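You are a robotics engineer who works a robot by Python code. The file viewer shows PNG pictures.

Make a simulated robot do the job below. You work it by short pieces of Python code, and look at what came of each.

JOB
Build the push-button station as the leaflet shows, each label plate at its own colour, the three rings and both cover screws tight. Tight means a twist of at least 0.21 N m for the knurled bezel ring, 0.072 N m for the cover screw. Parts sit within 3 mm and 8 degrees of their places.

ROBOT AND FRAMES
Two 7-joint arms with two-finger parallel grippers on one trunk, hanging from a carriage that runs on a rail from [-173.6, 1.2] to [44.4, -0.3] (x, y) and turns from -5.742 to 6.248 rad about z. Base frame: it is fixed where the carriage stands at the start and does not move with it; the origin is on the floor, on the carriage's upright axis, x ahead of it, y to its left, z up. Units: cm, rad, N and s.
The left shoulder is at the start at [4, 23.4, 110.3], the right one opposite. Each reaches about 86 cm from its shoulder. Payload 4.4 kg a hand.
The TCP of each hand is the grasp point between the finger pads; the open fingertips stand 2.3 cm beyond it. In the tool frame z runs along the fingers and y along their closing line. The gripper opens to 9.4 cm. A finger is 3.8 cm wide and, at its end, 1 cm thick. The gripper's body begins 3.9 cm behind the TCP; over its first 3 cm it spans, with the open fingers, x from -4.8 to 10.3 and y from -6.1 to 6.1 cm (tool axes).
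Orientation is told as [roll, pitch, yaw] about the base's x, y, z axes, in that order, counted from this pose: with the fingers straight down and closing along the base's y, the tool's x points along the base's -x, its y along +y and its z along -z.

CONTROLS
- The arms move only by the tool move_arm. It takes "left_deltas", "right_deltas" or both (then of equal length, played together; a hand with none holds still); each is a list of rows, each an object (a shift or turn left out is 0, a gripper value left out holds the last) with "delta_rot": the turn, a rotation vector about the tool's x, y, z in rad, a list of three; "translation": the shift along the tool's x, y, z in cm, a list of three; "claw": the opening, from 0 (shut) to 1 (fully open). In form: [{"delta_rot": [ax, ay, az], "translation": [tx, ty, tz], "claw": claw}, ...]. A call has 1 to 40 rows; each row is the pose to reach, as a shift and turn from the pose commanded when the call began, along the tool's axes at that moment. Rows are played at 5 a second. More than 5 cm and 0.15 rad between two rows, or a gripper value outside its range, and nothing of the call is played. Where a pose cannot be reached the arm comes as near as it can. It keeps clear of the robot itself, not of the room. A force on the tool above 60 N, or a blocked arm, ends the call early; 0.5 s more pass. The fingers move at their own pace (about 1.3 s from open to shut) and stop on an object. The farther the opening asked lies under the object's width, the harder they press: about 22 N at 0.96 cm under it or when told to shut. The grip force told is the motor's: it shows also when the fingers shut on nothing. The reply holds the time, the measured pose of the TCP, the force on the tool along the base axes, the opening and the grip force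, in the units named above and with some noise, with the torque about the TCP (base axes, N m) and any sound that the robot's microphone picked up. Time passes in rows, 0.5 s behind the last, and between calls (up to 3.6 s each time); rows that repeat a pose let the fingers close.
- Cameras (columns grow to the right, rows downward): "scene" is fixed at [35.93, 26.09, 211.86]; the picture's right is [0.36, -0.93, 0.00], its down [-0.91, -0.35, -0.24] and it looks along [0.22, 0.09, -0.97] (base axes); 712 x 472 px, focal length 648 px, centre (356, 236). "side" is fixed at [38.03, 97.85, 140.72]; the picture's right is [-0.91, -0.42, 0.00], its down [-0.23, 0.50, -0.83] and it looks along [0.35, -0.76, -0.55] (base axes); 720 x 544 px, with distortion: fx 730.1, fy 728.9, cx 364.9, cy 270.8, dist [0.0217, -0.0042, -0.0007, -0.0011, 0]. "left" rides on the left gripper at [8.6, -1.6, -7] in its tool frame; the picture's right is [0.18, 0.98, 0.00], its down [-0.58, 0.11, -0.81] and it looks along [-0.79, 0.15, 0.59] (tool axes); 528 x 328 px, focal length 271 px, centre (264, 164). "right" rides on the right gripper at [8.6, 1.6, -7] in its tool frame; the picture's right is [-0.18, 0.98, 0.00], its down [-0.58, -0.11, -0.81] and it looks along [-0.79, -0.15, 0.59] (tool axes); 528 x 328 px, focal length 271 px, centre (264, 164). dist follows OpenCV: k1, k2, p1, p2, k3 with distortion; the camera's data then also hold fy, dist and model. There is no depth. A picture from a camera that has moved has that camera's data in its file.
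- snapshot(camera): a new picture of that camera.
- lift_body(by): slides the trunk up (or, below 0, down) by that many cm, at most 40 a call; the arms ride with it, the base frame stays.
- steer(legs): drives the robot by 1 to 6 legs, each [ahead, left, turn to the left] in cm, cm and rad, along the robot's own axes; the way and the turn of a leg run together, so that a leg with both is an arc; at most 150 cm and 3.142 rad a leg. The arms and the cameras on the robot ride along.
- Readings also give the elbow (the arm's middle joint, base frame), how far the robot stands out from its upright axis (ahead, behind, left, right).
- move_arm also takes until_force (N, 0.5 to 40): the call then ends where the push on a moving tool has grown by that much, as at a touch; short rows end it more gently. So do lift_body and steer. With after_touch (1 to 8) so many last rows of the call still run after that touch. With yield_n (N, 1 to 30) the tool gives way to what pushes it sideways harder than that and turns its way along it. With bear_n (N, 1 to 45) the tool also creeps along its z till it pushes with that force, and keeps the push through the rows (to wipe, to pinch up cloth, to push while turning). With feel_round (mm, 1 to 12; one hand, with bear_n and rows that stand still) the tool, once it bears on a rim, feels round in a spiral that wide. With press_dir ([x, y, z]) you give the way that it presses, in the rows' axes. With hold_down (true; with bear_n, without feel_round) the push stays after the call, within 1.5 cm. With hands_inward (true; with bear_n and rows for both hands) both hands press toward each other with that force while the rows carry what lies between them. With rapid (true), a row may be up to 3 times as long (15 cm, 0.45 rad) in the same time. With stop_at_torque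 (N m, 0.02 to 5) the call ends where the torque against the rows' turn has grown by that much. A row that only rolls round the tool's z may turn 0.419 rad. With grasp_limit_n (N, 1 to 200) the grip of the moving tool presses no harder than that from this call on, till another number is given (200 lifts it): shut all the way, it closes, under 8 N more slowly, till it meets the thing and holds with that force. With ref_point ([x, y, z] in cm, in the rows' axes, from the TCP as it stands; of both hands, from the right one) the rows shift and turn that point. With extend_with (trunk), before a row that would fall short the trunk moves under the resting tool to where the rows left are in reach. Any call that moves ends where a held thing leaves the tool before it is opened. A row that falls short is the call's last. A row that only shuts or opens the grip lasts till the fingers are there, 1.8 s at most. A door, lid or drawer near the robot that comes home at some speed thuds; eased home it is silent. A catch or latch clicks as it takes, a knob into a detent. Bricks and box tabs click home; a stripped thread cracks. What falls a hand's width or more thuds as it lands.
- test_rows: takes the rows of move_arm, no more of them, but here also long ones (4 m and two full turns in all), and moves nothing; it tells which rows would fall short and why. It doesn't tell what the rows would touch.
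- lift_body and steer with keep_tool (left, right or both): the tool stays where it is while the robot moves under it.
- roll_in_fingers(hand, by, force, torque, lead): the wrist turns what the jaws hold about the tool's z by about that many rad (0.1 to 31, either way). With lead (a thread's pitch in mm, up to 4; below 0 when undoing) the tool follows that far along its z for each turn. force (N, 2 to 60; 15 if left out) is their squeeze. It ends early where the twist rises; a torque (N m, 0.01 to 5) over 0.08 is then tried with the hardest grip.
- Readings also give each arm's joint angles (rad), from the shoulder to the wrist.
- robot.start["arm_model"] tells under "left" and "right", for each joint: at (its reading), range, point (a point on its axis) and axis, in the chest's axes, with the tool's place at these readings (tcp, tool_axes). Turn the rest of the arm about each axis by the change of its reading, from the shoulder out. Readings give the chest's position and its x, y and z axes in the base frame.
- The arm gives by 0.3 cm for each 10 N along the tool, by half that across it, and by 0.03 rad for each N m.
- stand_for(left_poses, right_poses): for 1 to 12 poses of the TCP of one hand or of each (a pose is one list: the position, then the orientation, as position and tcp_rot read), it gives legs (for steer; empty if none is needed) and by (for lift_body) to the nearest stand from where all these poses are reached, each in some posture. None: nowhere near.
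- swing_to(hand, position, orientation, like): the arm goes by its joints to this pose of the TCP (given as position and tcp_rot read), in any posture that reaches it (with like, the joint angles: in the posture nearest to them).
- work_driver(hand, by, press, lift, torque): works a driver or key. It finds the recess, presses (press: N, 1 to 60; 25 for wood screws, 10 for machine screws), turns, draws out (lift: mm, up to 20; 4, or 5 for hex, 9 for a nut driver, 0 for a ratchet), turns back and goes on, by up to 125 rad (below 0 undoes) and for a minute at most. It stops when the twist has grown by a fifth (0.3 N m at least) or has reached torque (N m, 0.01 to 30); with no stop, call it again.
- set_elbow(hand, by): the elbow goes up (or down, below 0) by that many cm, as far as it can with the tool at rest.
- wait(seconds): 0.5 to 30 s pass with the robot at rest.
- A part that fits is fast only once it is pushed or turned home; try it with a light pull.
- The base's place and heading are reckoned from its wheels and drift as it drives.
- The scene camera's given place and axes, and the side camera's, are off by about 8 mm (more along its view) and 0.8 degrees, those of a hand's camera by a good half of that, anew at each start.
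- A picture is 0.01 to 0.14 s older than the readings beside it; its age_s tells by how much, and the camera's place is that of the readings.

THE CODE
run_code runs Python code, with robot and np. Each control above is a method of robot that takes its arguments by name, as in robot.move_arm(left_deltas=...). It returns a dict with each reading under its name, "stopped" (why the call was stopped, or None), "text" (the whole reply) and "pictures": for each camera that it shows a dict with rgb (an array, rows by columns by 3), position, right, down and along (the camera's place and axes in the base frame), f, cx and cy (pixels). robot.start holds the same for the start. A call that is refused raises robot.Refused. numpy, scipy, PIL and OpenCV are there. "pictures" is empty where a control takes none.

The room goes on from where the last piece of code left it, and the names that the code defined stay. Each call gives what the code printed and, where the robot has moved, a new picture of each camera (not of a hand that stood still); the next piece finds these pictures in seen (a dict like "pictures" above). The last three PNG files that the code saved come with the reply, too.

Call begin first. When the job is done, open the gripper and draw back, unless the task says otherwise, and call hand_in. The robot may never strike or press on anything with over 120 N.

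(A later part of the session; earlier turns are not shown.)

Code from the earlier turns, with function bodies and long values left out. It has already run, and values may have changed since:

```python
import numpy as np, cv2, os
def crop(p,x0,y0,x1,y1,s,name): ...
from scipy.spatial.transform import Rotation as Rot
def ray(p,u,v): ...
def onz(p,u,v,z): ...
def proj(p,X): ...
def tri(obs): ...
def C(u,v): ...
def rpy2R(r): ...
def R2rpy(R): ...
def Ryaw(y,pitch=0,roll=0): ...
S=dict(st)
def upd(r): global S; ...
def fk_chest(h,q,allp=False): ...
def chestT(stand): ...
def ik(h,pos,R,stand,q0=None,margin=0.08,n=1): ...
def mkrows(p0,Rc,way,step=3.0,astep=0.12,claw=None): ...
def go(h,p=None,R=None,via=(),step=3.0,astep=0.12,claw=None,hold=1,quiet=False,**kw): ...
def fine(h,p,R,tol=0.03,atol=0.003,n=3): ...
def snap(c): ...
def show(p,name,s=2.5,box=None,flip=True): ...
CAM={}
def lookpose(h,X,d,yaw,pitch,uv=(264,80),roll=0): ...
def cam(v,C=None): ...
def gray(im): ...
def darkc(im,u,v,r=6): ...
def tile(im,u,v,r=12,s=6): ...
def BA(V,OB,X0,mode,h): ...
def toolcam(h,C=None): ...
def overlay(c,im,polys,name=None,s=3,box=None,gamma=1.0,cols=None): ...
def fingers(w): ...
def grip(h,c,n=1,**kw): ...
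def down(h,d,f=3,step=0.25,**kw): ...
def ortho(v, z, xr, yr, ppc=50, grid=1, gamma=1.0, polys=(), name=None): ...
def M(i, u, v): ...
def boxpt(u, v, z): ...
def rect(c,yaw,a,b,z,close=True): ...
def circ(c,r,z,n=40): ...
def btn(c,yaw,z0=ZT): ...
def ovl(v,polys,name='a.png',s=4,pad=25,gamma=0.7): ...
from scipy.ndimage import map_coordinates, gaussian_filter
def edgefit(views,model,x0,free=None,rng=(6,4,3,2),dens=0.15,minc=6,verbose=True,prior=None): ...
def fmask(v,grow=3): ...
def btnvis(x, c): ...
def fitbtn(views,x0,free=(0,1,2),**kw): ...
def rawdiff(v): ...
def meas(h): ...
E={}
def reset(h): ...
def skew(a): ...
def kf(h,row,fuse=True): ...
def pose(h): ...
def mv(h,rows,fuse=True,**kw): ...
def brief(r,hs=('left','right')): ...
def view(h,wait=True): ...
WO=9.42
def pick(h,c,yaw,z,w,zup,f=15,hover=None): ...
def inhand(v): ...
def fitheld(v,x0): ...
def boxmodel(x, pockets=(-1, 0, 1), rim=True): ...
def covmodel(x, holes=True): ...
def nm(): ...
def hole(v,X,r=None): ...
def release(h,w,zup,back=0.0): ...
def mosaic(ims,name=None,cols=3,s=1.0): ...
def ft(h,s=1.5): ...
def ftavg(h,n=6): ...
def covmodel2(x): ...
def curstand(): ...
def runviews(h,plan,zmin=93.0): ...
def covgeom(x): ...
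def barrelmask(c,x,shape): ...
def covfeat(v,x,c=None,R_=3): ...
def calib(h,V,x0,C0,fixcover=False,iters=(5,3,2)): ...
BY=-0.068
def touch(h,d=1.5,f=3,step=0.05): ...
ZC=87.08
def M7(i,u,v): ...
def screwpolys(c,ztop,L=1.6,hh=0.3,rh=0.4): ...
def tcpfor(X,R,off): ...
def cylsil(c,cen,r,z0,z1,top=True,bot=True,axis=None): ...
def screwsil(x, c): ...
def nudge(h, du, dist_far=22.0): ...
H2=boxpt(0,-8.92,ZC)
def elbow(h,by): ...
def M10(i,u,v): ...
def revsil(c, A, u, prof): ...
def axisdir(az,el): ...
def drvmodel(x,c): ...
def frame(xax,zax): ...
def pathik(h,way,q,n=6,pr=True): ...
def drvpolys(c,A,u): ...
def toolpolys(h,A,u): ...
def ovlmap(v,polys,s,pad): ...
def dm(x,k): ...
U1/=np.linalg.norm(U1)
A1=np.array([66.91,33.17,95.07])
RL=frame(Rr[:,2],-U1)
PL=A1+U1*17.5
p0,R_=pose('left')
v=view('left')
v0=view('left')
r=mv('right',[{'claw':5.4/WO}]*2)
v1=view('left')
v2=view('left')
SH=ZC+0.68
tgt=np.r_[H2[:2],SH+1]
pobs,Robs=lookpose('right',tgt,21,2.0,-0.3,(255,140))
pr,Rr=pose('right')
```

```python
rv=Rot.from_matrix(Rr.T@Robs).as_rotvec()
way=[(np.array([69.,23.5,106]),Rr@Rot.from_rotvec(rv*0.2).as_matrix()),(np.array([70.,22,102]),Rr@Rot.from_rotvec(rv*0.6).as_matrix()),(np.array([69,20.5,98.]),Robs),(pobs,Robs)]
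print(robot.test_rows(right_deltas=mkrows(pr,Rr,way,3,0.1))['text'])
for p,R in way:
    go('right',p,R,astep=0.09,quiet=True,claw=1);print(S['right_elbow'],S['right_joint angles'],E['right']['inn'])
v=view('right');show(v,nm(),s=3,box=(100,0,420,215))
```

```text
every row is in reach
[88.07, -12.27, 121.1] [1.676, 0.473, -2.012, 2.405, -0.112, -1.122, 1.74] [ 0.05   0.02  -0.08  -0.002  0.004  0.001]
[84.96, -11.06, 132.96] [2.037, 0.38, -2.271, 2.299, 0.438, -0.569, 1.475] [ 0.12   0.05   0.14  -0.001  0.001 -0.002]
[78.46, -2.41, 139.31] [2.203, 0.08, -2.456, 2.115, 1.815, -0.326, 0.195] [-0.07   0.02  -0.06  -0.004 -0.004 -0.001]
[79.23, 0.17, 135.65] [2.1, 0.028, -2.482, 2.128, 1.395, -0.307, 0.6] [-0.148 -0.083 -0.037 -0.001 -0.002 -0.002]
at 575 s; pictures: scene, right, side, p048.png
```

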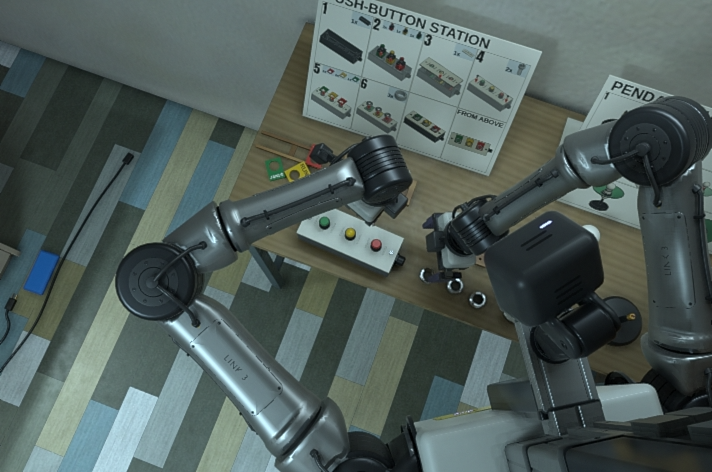

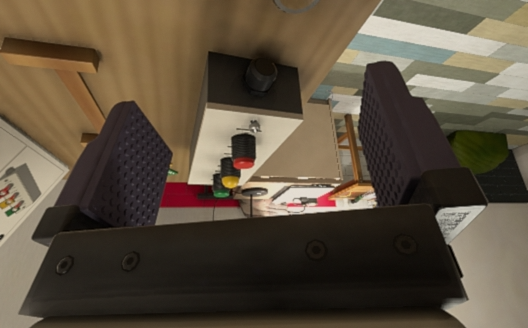

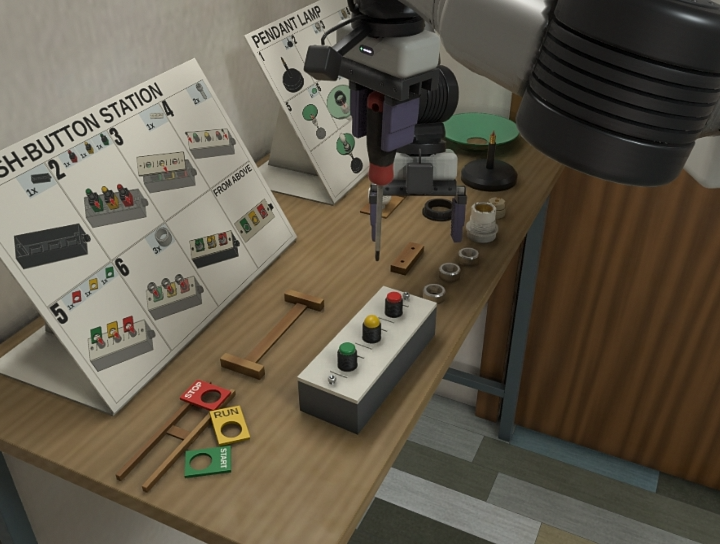

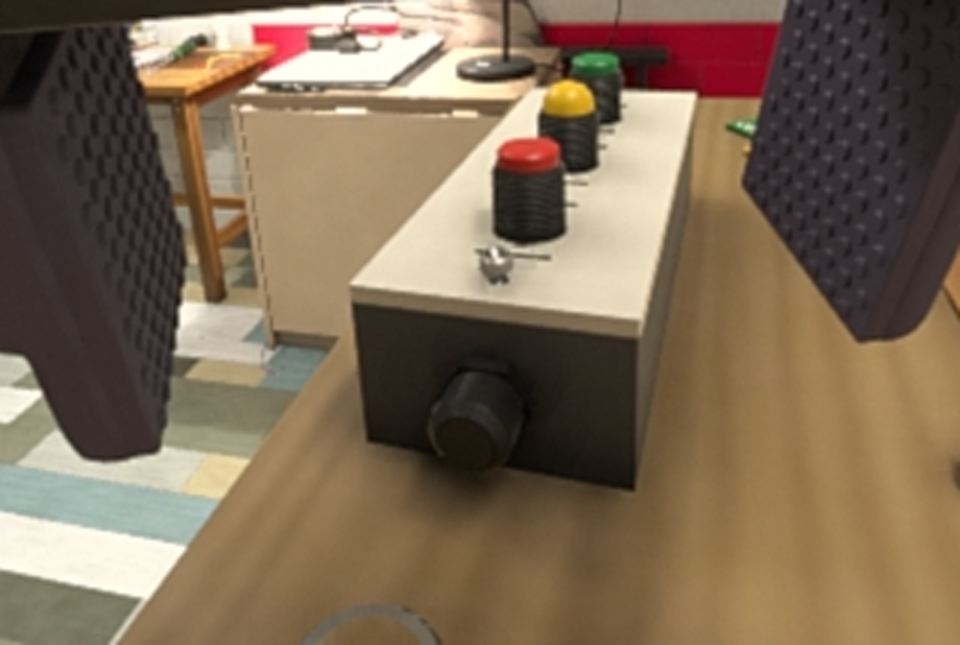

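```python
pobs,Robs=lookpose('right',tgt,25.5,2.15,-0.5,(255,140));print(pobs,pobs-16.2*Robs[:,2],np.linalg.norm((pobs-16.2*Robs[:,2]-tgt)[:2]),pobs+Robs@CAM['right'][0])
print(ik('right',pobs,Robs,curstand(),S['right_joint angles']))
elbow('right',-12)
go('right',pobs,Robs,astep=0.08);print(S['right_elbow'],S['right_joint angles'])
TIP=np.array([0,0,17.5])
R=Ryaw(-1.94);go('left',tcpfor(np.r_[H2[:2],SH+3],R,TIP),R,step=1.5)
v=view('right');show(v,nm(),s=4,box=(170,60,340,215))
```

```text
[70.558 15.773 92.55 ] [ 74.809   9.273 106.767] 21.516886480616993 [74.634  5.514 94.475]
(np.float64(3.957984755101648e-05), array([ 1.981,  0.352, -2.486,  2.177,  1.319, -0.24 ,  0.232]))
None [86.35, -7.19, 124.28] [1.77, 0.323, -2.101, 2.129, 1.351, -0.801, 0.408] [-0.081 -0.042  0.021]
t=577.6 stopped=no
 right: p=[70.56, 15.59, 92.69] est=[70.56 15.72 92.59] rot=[-0.003, -0.496, 2.144] F=[1.2, -0.1, 0.4] mean=None T=[0.0, 0.01, 0.04] w=9.4 g=0.1
[88.34, -15.95, 122.15] [1.73, 0.565, -2.154, 2.178, 1.367, -0.592, 0.04]
t=579.1 stopped=no
 left: p=[65.17, 28.4, 108.29] est=[ 65.02  28.41 108.27] rot=[-0.001, 0.0, -1.942] F=[0.6, 1.1, 0.0] mean=None T=[0.01, 0.02, -0.05] w=3.28 g=22.0
at 580 s; pictures: scene, right, left, side, p049.png
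```

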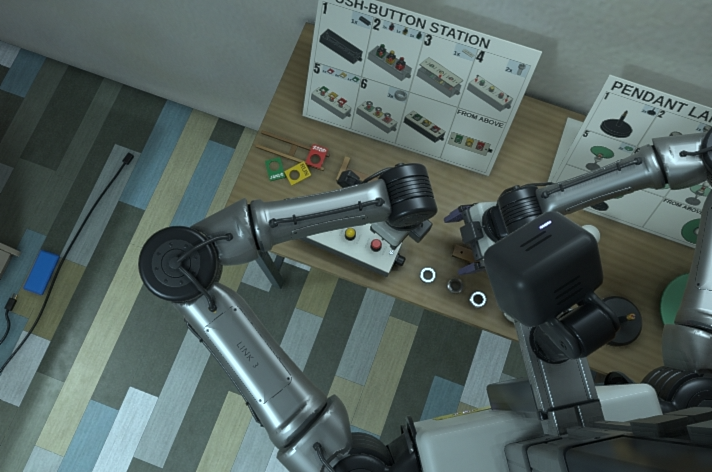

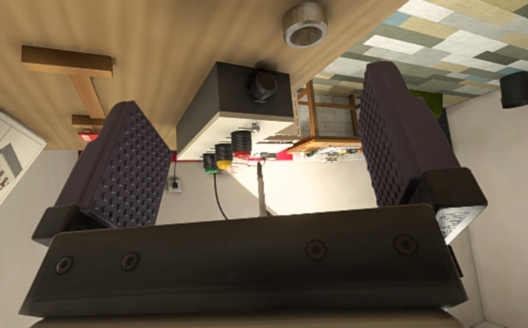

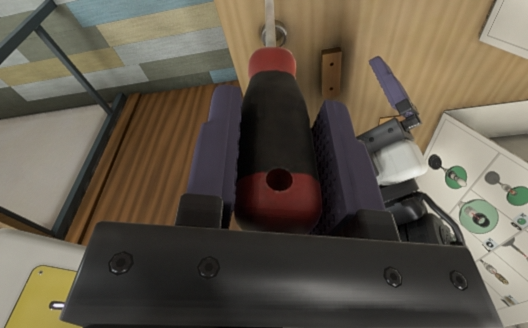

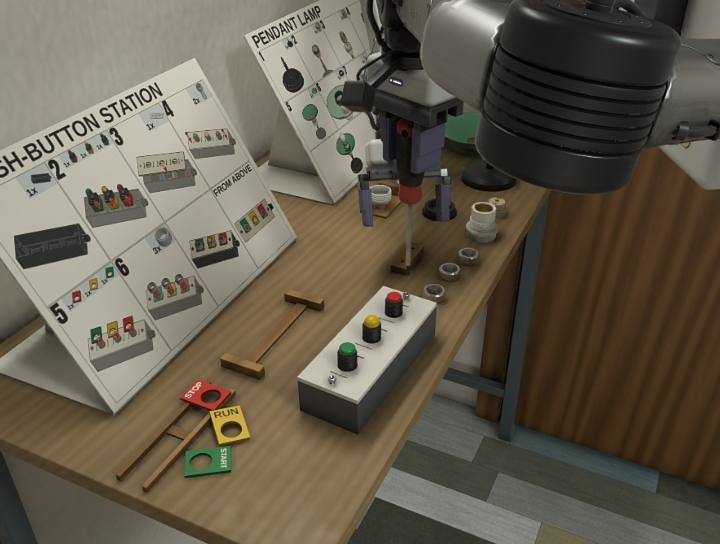

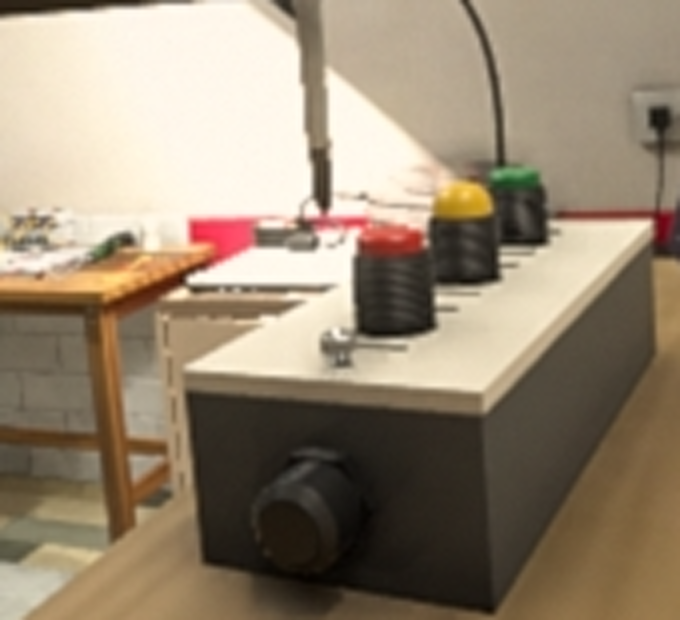

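```python
TS=[]
for y in (-1.94,-1.2,-0.4,0.4,1.2,0.0):
    R=Ryaw(y);go('left',tcpfor(np.r_[H2[:2],SH+3.6],R,TIP),R,quiet=True)
    v=view('right');TS.append((v,snap('side'),pose('left')))
tiles=[]
for v,s,(p,R) in TS:
    T=p+R@TIP
    tiles.append(ovl(v,[[T],[T+[0,0,1.3]],[np.r_[H2[:2],SH]]],None,s=8,pad=8,gamma=1))
mosaic(tiles,cols=6)
def tipcol(v,T):
    c=cam(v);g=gray(v['rgb']);out=[]
    for dz in(0.5,0.7,0.9,1.1):
        uv=proj(c,T+[0,0,dz]);us=np.arange(-7,7.01,.25);val=map_coordinates(g,[np.full_like(us,uv[1]),uv[0]+us],order=1)
        bg=min(val[:6].mean(),val[-6:].mean());w=np.clip((bg-val)/(bg-val.min())-0.3,0,None);out.append((w*us).sum()/w.sum())
    return np.mean(out)*np.linalg.norm(T-c['position'])/271
A=[];b=[]
for v,s,(p,R) in TS:
    T=p+R@TIP;d=tipcol(v,T);c=cam(v);A.append([*(R.T@c['right'])[:2],1]);b.append(d);print(R2rpy(R),d)
sol=np.linalg.lstsq(np.array(A),np.array(b),rcond=None)[0];print('tip offset',sol,np.array(A)@sol-b)
```

```text
[-0.    0.   -1.94] 0.1933993759766279
[ 0.  -0.  -1.2] 0.17445525888174346
[ 0.  -0.  -0.4] 0.14237330178470753
[0.    0.    0.401] 0.15853852495346224
[ 0.    -0.     1.201] 0.01801829982619985
[-0. -0. -0.] 0.19649805964377942
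tip offset [ 0.014 -0.095  0.108] [-0.028  0.027  0.043 -0.036  0.032 -0.038]
at 593 s; pictures: scene, left, side, p050.png
```

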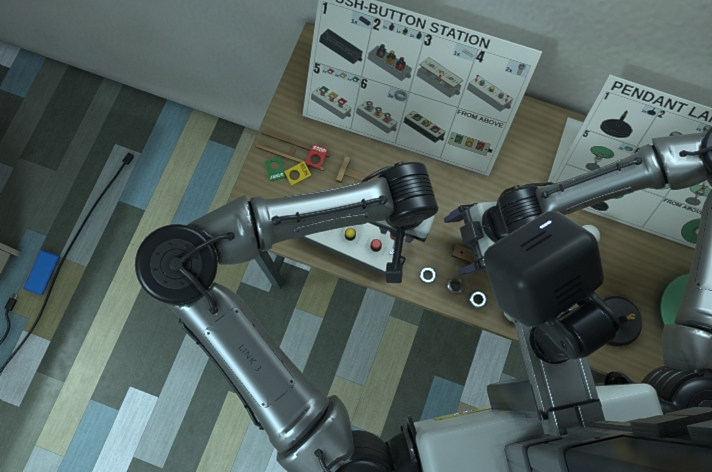

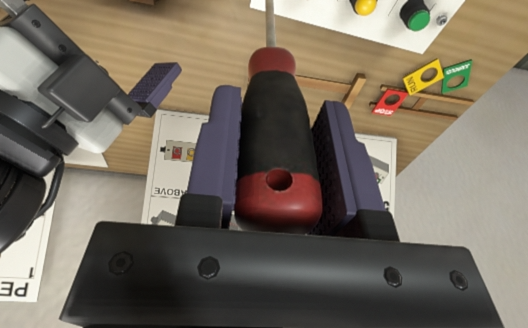

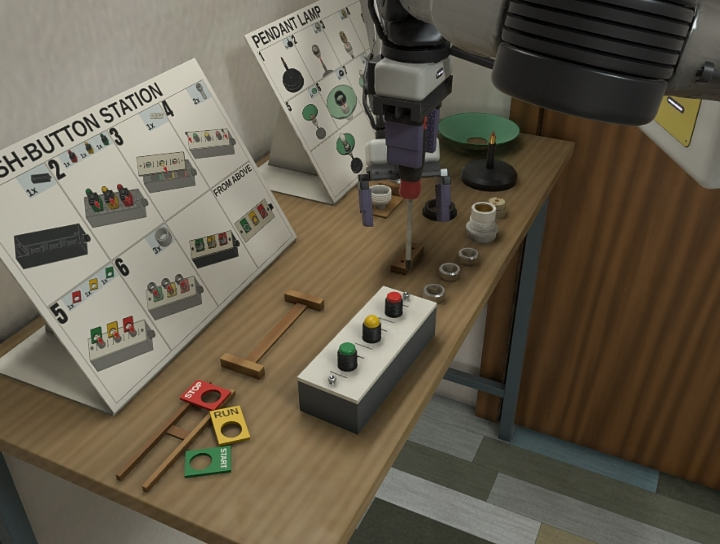

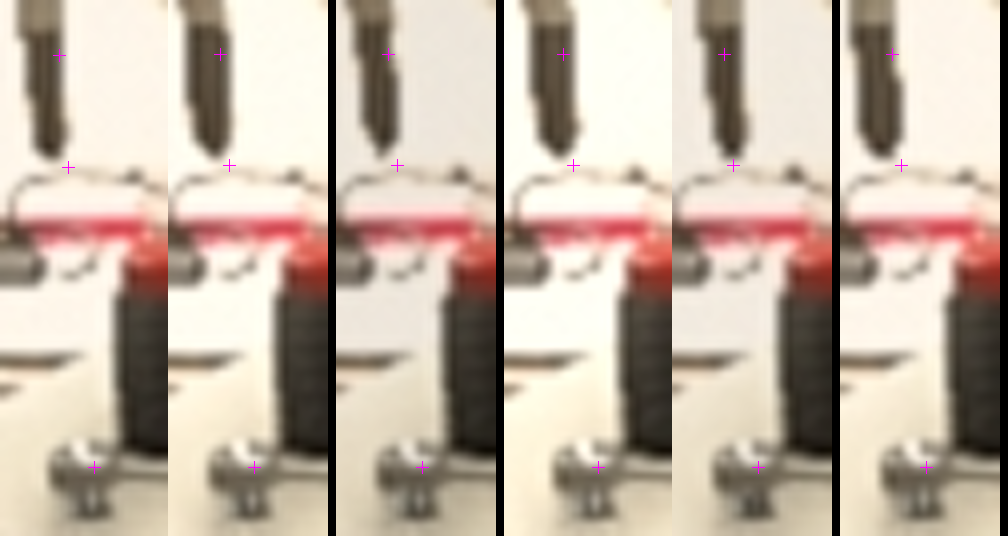

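```python
TIP=np.array([0.014,-0.095,17.5]);SH=ZC+0.78
R=Ryaw(0.3);Tt=np.r_[H2[:2]+[-0.01,-0.02],SH+0.6]
go('left',tcpfor(Tt+[0,0,1.2],R,TIP),R,quiet=True);go('left',tcpfor(Tt,R,TIP),R,step=0.4,until_force=3)
v=view('right');s=snap('side')
t1=ovl(v,[[Tt],[np.r_[H2[:2],SH]]],None,s=10,pad=18,gamma=1)
t2=cv2.resize(s['rgb'][265:310,385:430],None,fx=10,fy=10,interpolation=cv2.INTER_CUBIC)
mosaic([t1,t2],cols=2)
```

```text
t=595.1 stopped=no
 left: p=[64.82, 28.54, 105.98] est=[ 64.91  28.5  105.97] rot=[-0.002, -0.001, 0.295] F=[-0.1, 0.2, 0.3] mean=None T=[0.01, -0.05, 0.01] w=3.28 g=21.8
at 596 s; pictures: scene, left, side, p051.png
```

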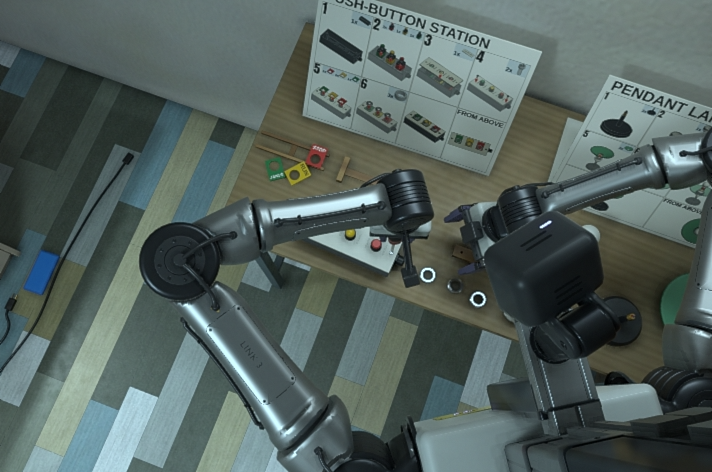

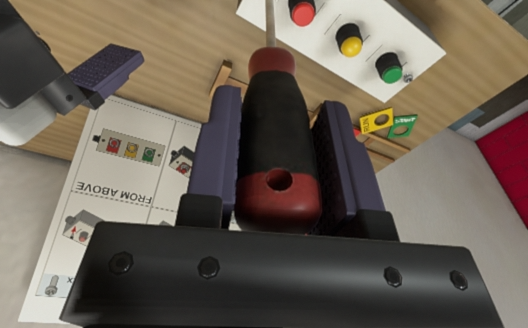

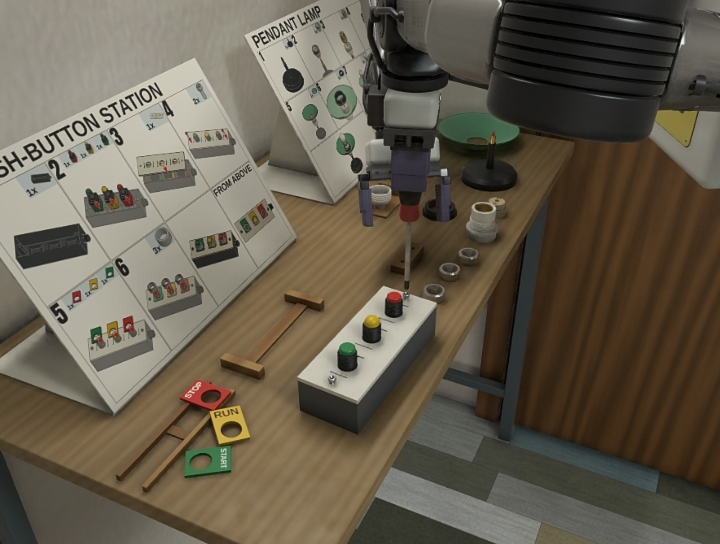

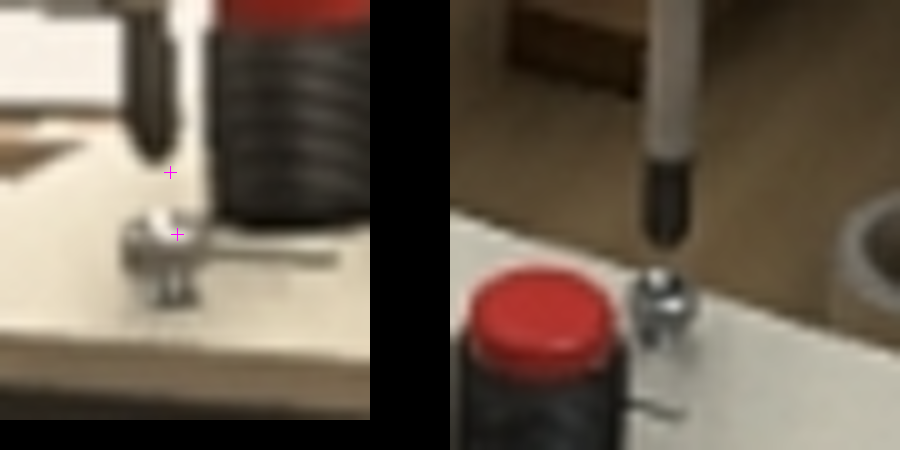

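```python
r=upd(robot.work_driver(hand='left',by=60,press=10,lift=4,torque=0.12));reset('left');brief(r,('left',));print(r['text'][-700:])
v=view('right');s=snap('side')
t1=ovl(v,[[Tt],[np.r_[H2[:2],SH]]],None,s=10,pad=18,gamma=1)
t2=cv2.resize(s['rgb'][265:310,385:430],None,fx=10,fy=10,interpolation=cv2.INTER_CUBIC)
mosaic([t1,t2],cols=2);p,R=pose('left');print(p+R@TIP-H2)
```

```text
t=654.0 stopped=no
 left: p=[64.63, 28.33, 105.5] est=[ 64.63  28.33 105.5 ] rot=[0.004, -0.001, 3.048] F=[0.1, -0.9, -1.3] mean=None T=[0.02, -0.02, 0.01] w=3.27 g=21.9
  * turned: 13.422
er_width: 3.27
left_grasp_force: 21.9
left_joint angles: [1.51, 0.578, -1.426, 2.155, 1.592, -1.689, -2.211]
left_elbow: [45.33, 54.13, 117.44]
right_position: [70.57, 15.61, 92.73]
right_tcp_rot: [-0.005, -0.496, 2.144]
right_wrist_force: [-0.6, 0.4, 0.5]
right_ft_torque: [-0.02, 0.0, 0.0]
right_gripper_width: 9.4
right_grasp_force: 0.2
right_joint angles: [1.724, 0.564, -2.155, 2.175, 1.356, -0.59, 0.044]
right_elbow: [88.19, -16.09, 122.67]
trunk travel left (down, up): [-48.9, 28.1]
robot x, y, heading: [35.1, 0.05, 0.554]
stands out: [50.8, 9.4, 48.1, 49.1]
chest position: [35.11, -0.38, 119.23]
chest axes: [[0.852, 0.5236, 0.0], [-0.5236, 0.852, 0.0001], [0.0, 0.0, 1.0]]
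turned: 13.422
[-0.348 -0.057  0.92 ]
at 655 s; pictures: scene, left, side, p052.png
```

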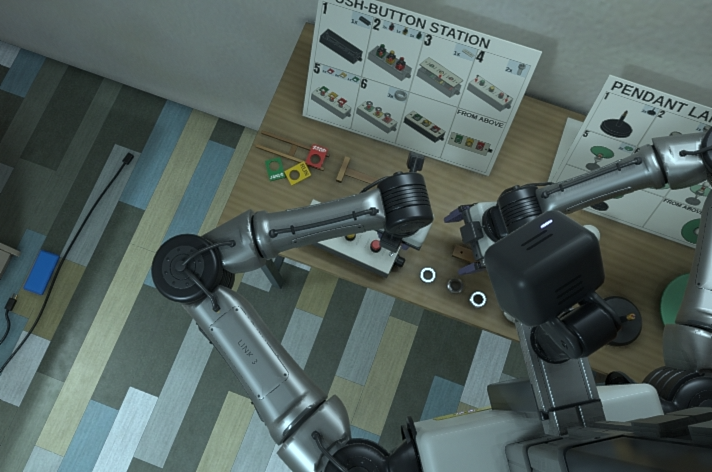

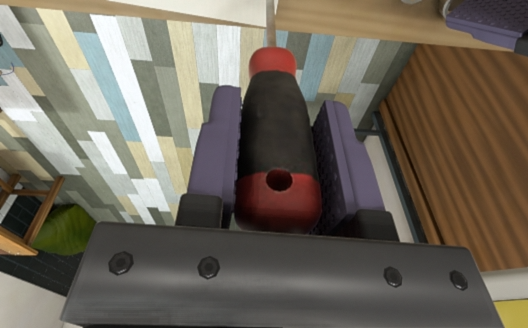

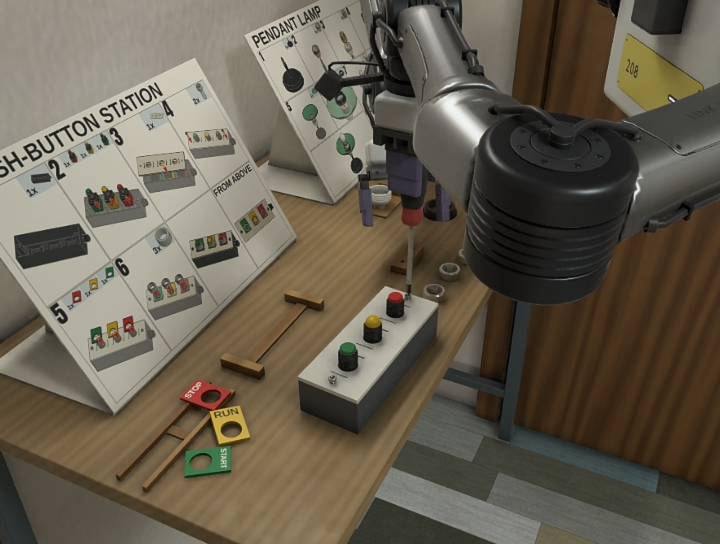

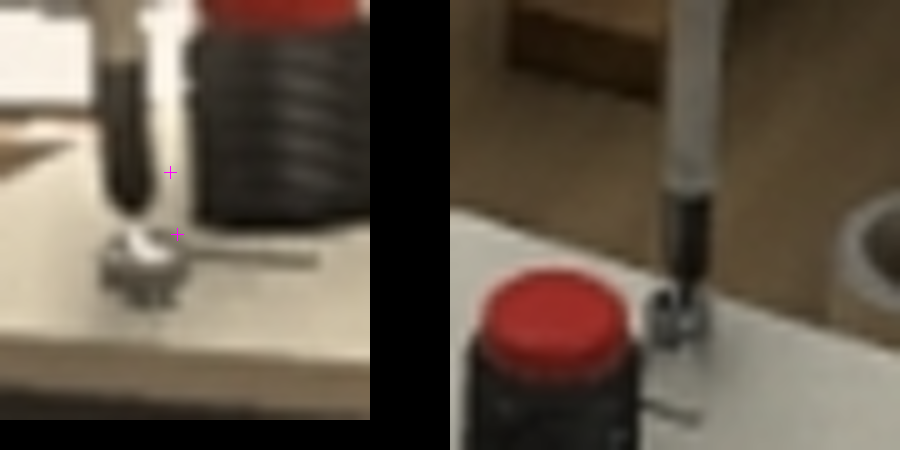

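```python
def look2(T,sbox=(385,265)):
    v=view('right');s=snap('side')
    t1=ovl(v,[[T+[0,0,1.4]],[T+[0,0,0.7]]],None,s=10,pad=18,gamma=1)
    t2=cv2.resize(s['rgb'][sbox[1]:sbox[1]+45,sbox[0]:sbox[0]+45],None,fx=10,fy=10,interpolation=cv2.INTER_CUBIC)
    return [t1,t2]
p,R=pose('left');T=p+R@TIP
R2=Ryaw(R2rpy(R)[2])
go('left',tcpfor(T+[0.05,0,1.0],R2,TIP),R2,quiet=True);go('left',tcpfor(T+[0.05,0,0.3],R2,TIP),R2,step=0.3,quiet=True)
ta=look2(H2)
r=upd(robot.work_driver(hand='left',by=60,press=10,lift=4,torque=0.12));reset('left');brief(r,('left',))
tb=look2(H2);mosaic(ta+tb,cols=4);p,R=pose('left');print(p+R@TIP-H2,S['left_joint angles'])
```

```text
t=712.2 stopped=no
 left: p=[64.52, 28.21, 105.24] est=[ 64.52  28.21 105.24] rot=[0.001, -0.008, 3.04] F=[0.6, 0.0, -0.3] mean=None T=[0.02, -0.02, 0.01] w=3.27 g=21.9
  * turned: 12.374
[-0.574 -0.113  0.66 ] [1.365, 0.55, -1.264, 2.159, 1.536, -1.834, -2.215]
at 713 s; pictures: scene, side, p053.png
```

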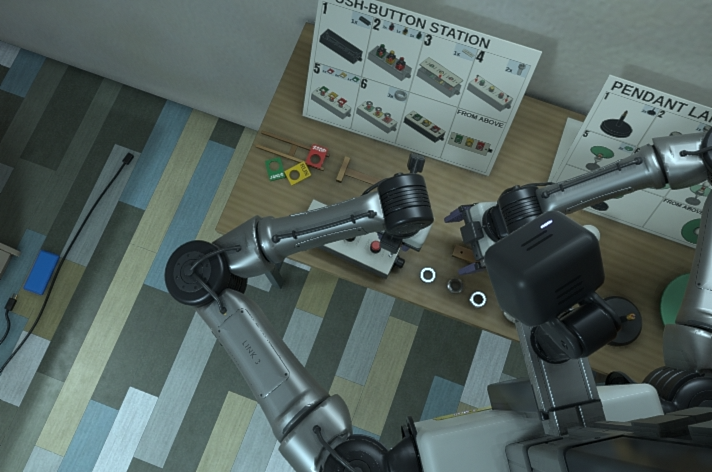

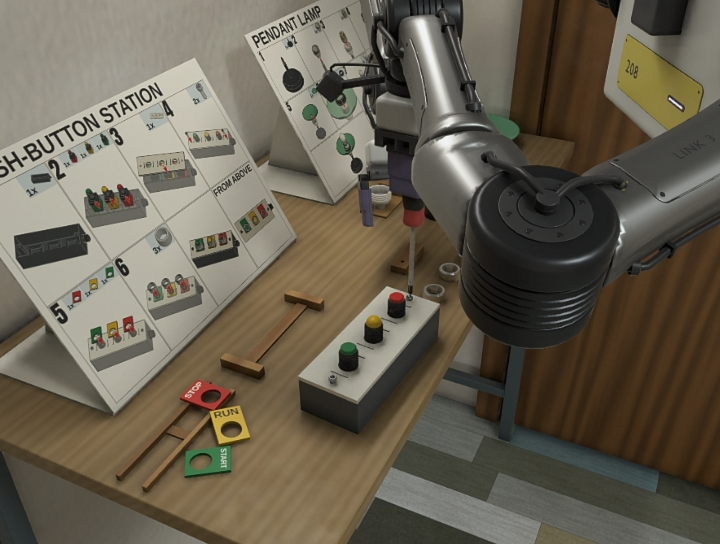

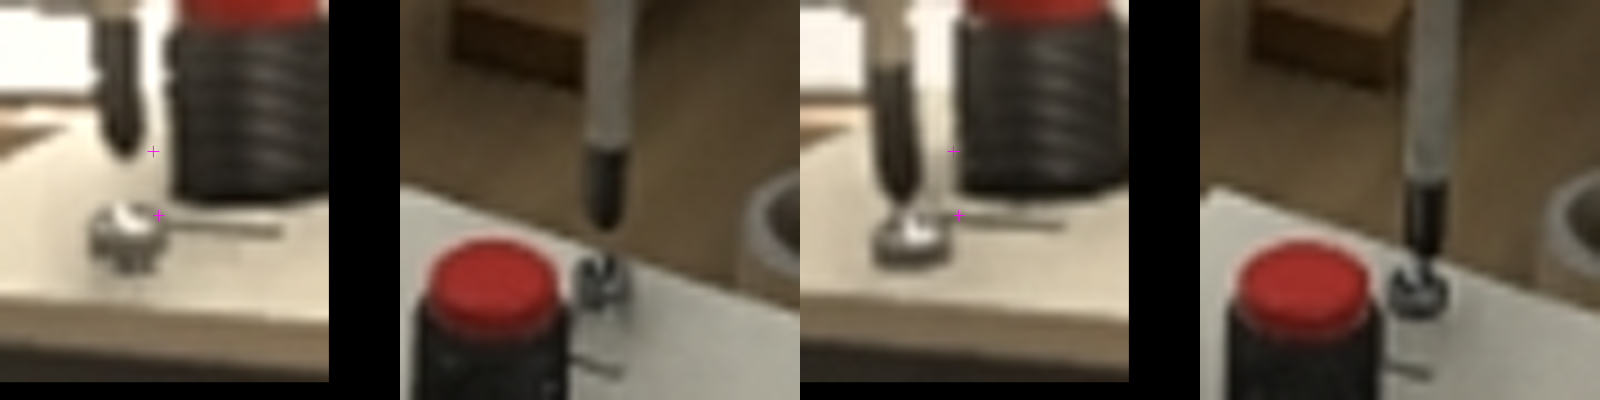

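```python
def again(dxy=(0.08,0),torque=0.12,sbox=(385,265),H=None,by=60,press=10):
    p,R=pose('left');T=p+R@TIP
    R2=Ryaw(R2rpy(R)[2])
    go('left',tcpfor(T+[*dxy,1.2],R2,TIP),R2,quiet=True)
    if S['left_elbow'][2]<116: elbow('left',7)
    go('left',tcpfor(T+[*dxy,0.35],R2,TIP),R2,step=0.3,quiet=True)
    ta=look2(H,sbox)
    r=upd(robot.work_driver(hand='left',by=by,press=press,lift=4,torque=torque));reset('left');brief(r,('left',))
    tb=look2(H,sbox);mosaic(ta+tb,cols=4);p,R=pose('left');print(p+R@TIP-H,S['left_joint angles']);return r
r=again(dxy=(0.13,0.02),H=H2)
```

```text
None [45.22, 53.97, 117.32] [1.492, 0.571, -1.374, 2.161, 1.599, -1.738, -2.21] [ 0.036  0.162 -0.01 ]
t=763.3 stopped=the twist has grown
 left: p=[64.5, 28.35, 104.69] est=[ 64.5   28.35 104.69] rot=[0.007, -0.009, -2.105] F=[0.3, -0.9, 0.0] mean=None T=[0.0, 0.02, -0.02] w=3.26 g=22.6
  * turned: 0.733 | stopped: the twist has grown
[-0.526 -0.2    0.11 ] [1.449, 0.581, -1.389, 2.161, 1.555, -1.714, -1.086]
at 764 s; pictures: scene, left, side, p054.png
```

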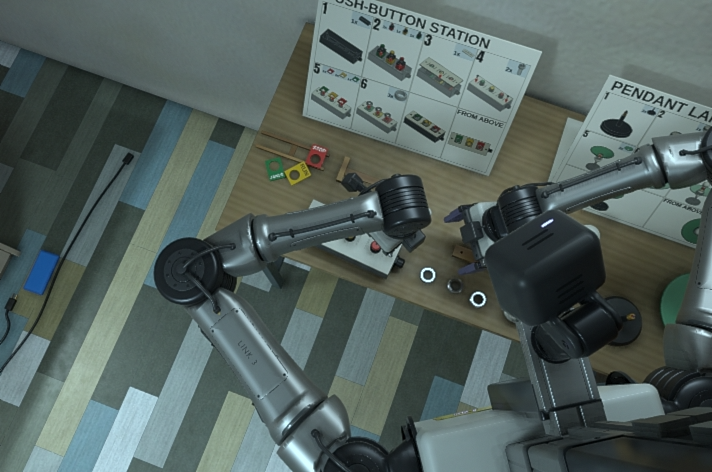

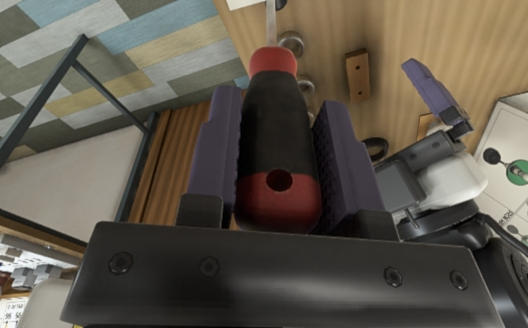

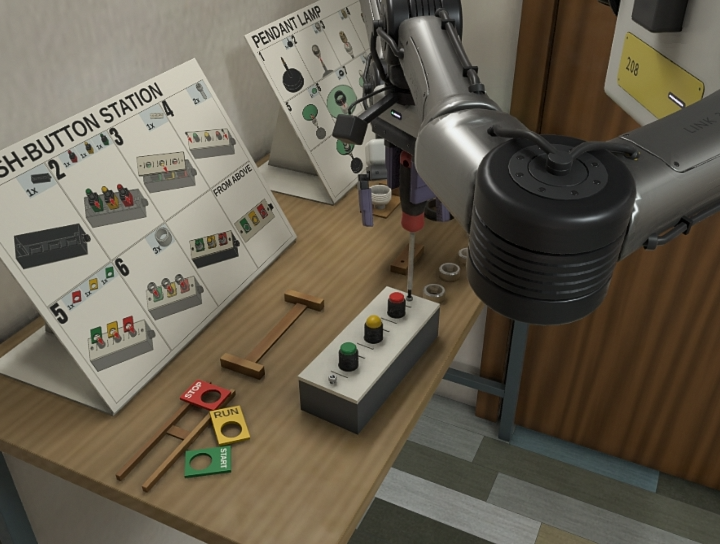

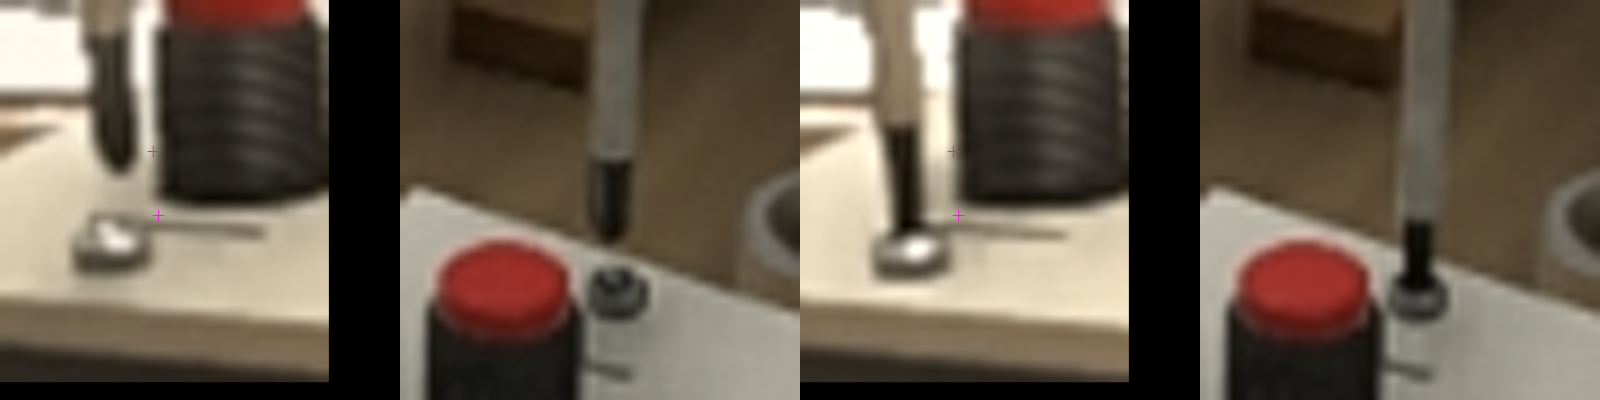

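```python
def ftavg(h,n=6):
    F=[];T=[]
    for i in range(n):
        r=upd(robot.wait(seconds=0.5));F.append(r[h+'_mean force']);T.append(r[h+'_ft_torque'])
    return np.mean(F,0),np.mean(T,0)
print('rest',ftavg('left',10))
r=mv('left',[{'translation':[0,0,0.15]},{'translation':[0,0,0.32]},{'translation':[0,0,0.32]}],fuse=False)
F,T0=ftavg('left',10);print('pressed',F,T0,S['left_tcp_rot'])
tot=0
for i in range(6):
    mv('left',[{'delta_rot':[0,0,0.025]}]*2,fuse=False);tot+=0.025
    F,T=ftavg('left',10);print(round(tot,3),F,T,S['left_tcp_rot'],S['left_joint angles'][6])
    if T[2]>0.105: break
```

```text
rest (array([-0.03 ,  0.063, -0.037]), array([0.007, 0.   , 0.002]))
pressed [-0.52 -0.08  7.12] [-0.018  0.066 -0.003] [0.007, -0.009, -2.105]
0.025 [-0.55  -0.123  7.278] [-0.031  0.118  0.029] [0.006, -0.01, -2.128] -1.11
0.05 [-0.585 -0.154  7.346] [-0.04   0.116  0.134] [0.004, -0.012, -2.15] -1.134
at 786 s; pictures: scene, side
```

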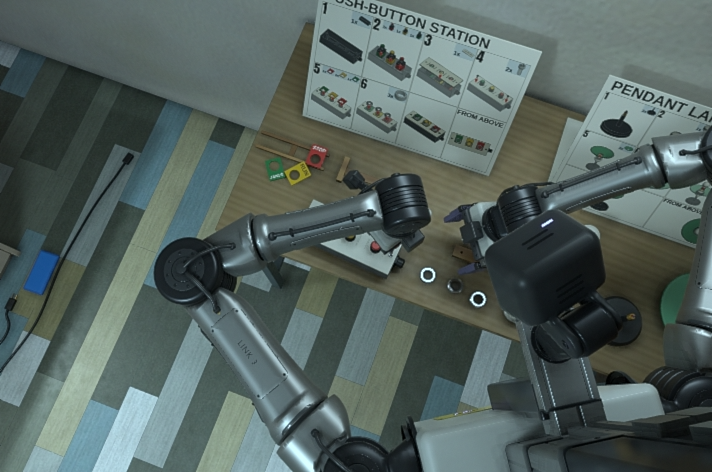

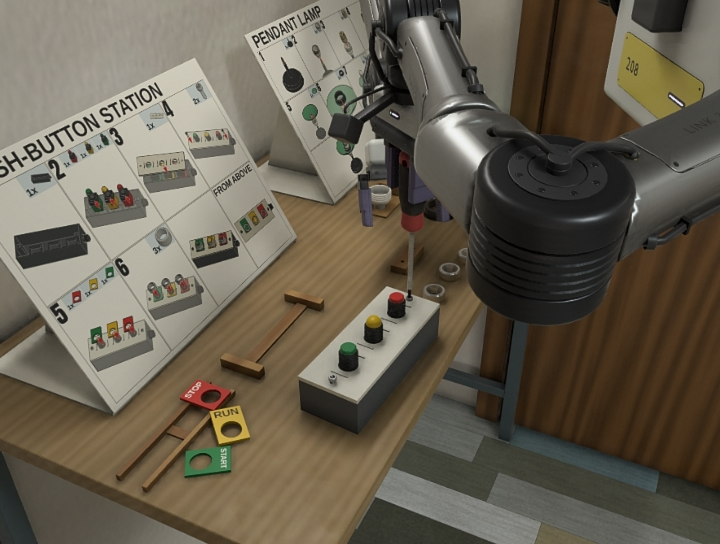

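```python
mv('left',[{'delta_rot':[0,0,-0.035]}]*2,fuse=False)
mv('left',[{'translation':[0,0,-0.32]}]*2,fuse=False);reset('left')
p,R=pose('left');go('left',p+[0,0,4.5],R,step=0.8)
def covtop(x):  # far edges only are chosen per view
    return np.array(rect(x[:2],x[2],7.66,20.08,ZC))
def fitcover(views,x0,verbose=True,rng=(6,4,2)):
    cs=[cam(w) for w in views];x0=np.array(x0,float)
    def model(x,k):
        Rr=covtop(x);R0_=covtop(x0);out=[]
        for i in range(4):
            mid=(R0_[i]+R0_[i+1])/2;n3=mid[:2]-x0[:2];n3/=np.linalg.norm(n3)
            if n3@(cs[k]['position'][:2]-mid[:2])>0.3: out.append([Rr[i]-[0,0,0.5],Rr[i+1]-[0,0,0.5]])
            else: out.append([Rr[i],Rr[i+1]])
        return out
    for w,c in zip(views,cs): w['mask']=w['mask']|barrelmask(c,[*x0[:3],ZC],w['mask'].shape)
    x=edgefit(views,model,x0,rng=rng,dens=0.25,minc=15,verbose=verbose);return x,model
def drvmask(v):
    fmask(v);m=np.zeros(v['rgb'].shape[:2],np.uint8);c=toolcam('left')
    for (z0,z1,r_) in((-3,7.7,2.0),(7,17,0.5)):
        pts=np.array(circ([0,0],r_,z0,12)+circ([0,0],r_,z1,12));cv2.fillConvexPoly(m,cv2.convexHull(np.round(proj(c,pts)).astype(np.int32)),1)
    v['mask']|=m>0;return v
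W=[]
for pp,y in(([57,43,109],-0.7),([56,36,108.5],0.1),([57,33,108.5],0.6)):
    go('left',pp,Ryaw(y),quiet=True);W.append(drvmask(view('left')))
x0=[65.3,37.3,BY-0.02]
for w in W: fitcover([w],x0)
xb,model=fitcover(W,x0)
mosaic([ovl(w,model(xb,k),None,s=3,pad=15,gamma=1) for k,w in enumerate(W)],cols=2)
```

```text
t=788.7 stopped=no
 left: p=[64.48, 28.33, 109.17] est=[ 64.48  28.38 109.19] rot=[0.004, -0.009, -2.124] F=[-0.7, -0.4, -1.1] mean=None T=[0.05, 0.0, -0.02] w=3.26 g=22.5
fit [65.481 37.166 -0.093] n 137 med 0.1 inl 0.96
fit [65.51  37.131 -0.109] n 117 med 0.22 inl 0.91
fit [65.385 37.249 -0.098] n 58 med 0.14 inl 0.95
fit [65.506 37.149 -0.11 ] n 306 med 0.29 inl 0.83
at 797 s; pictures: scene, left, side, p055.png
```

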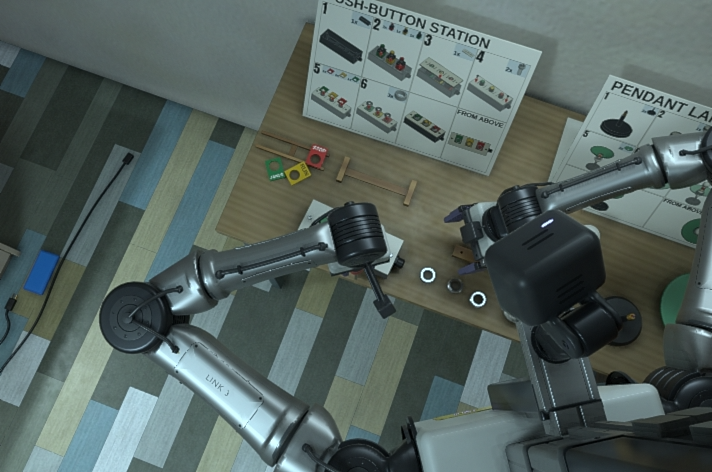

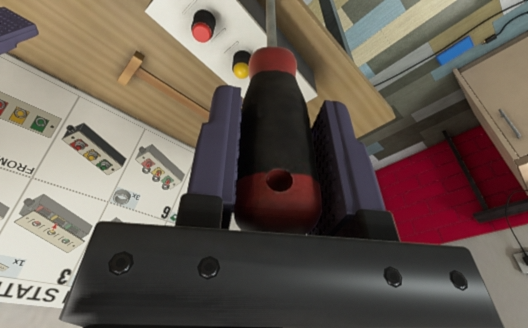

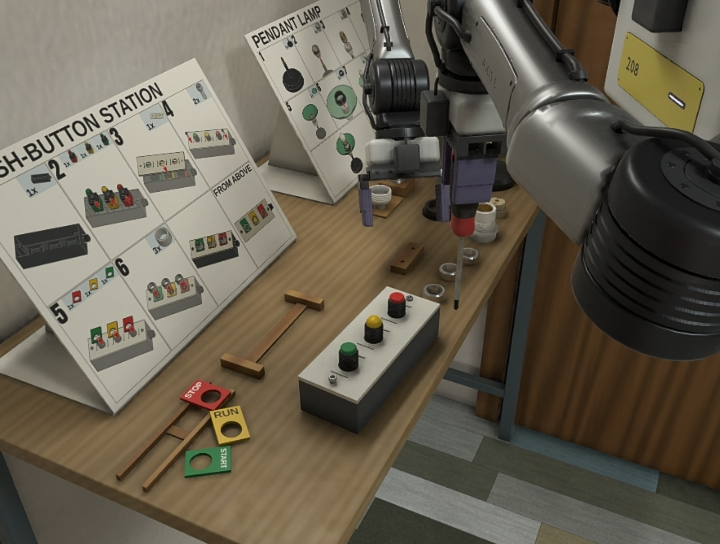

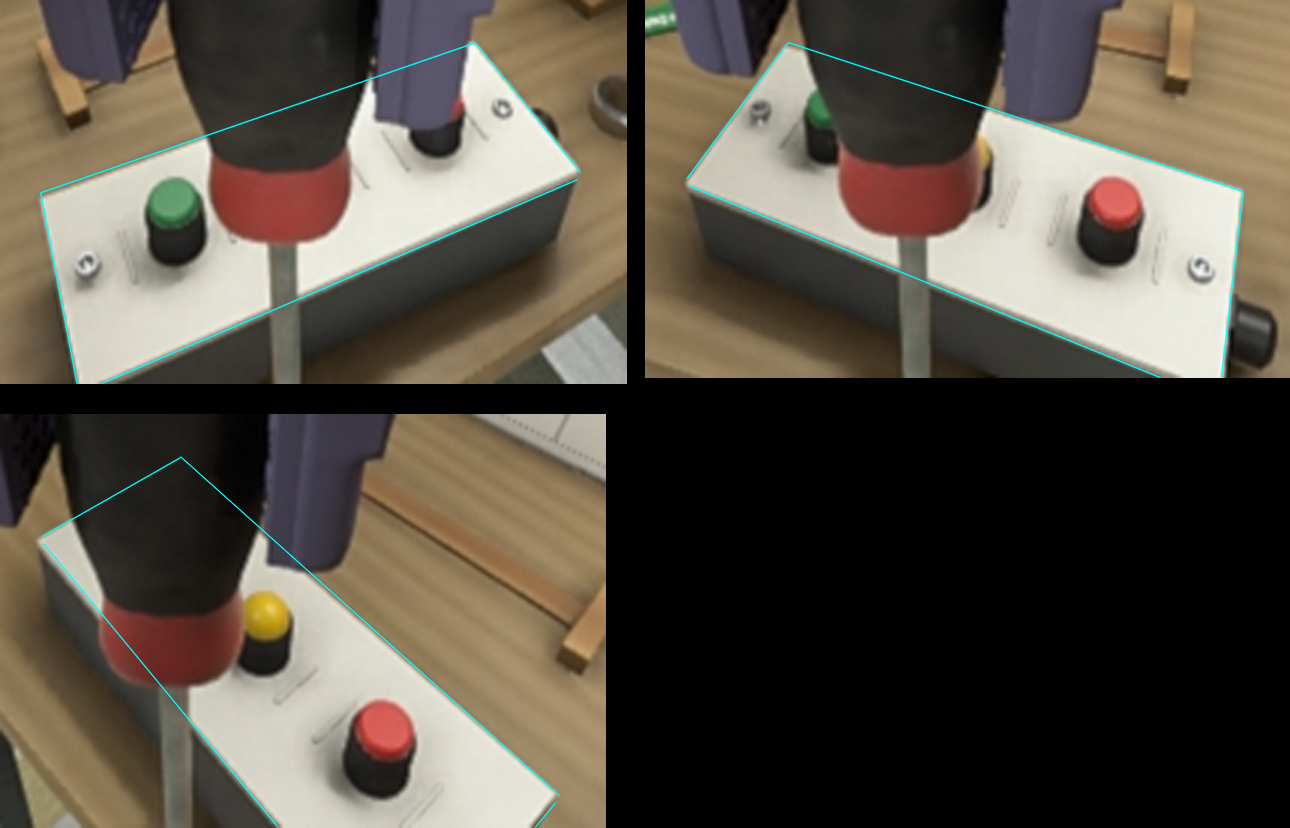

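```python
BOXC=np.array([65.45,37.17]);BY=-0.098
H1=boxpt(0,8.92,ZC)
W=[]
for y in(0.1,-0.9,-1.9):
    R=Ryaw(y);pp=np.r_[H1[:2],108.2]+R@np.array([6.0,-5.0,0]);go('left',pp,R,quiet=True);go('left',pp+[0,0,-0.5],R@Rot.from_rotvec([0,0,0.04]).as_matrix(),quiet=True);W.append(drvmask(view('left')))
hs=[]
for w in W:
    c=cam(w);xx=edgefit([w],lambda x,k:cylsil(c,x[:2],0.46,ZC+0.38,ZC+0.66),H1[:2],rng=(4,2),dens=0.05);hs.append(xx)
    fitcover([w],[*BOXC,BY])
mosaic([ovl(w,cylsil(cam(w),xx,0.46,ZC+0.38,ZC+0.66),None,s=10,pad=15,gamma=1) for w,xx in zip(W,hs)],cols=3);print(np.mean(hs,0),H1)
```

```text
fit [66.386 45.845] n 24 med 0.25 inl 0.83
fit [65.439 37.177 -0.102] n 83 med 0.06 inl 1.0
fit [66.201 45.745] n 21 med 0.48 inl 0.81
fit [65.465 37.166 -0.098] n 109 med 0.07 inl 0.97
fit [66.157 46.249] n 26 med 0.24 inl 0.81
fit [65.369 36.996 -0.096] n 52 med 0.09 inl 1.0
[66.248 45.946] [66.323 46.047 87.08 ]
at 806 s; pictures: scene, left, side, p056.png
```

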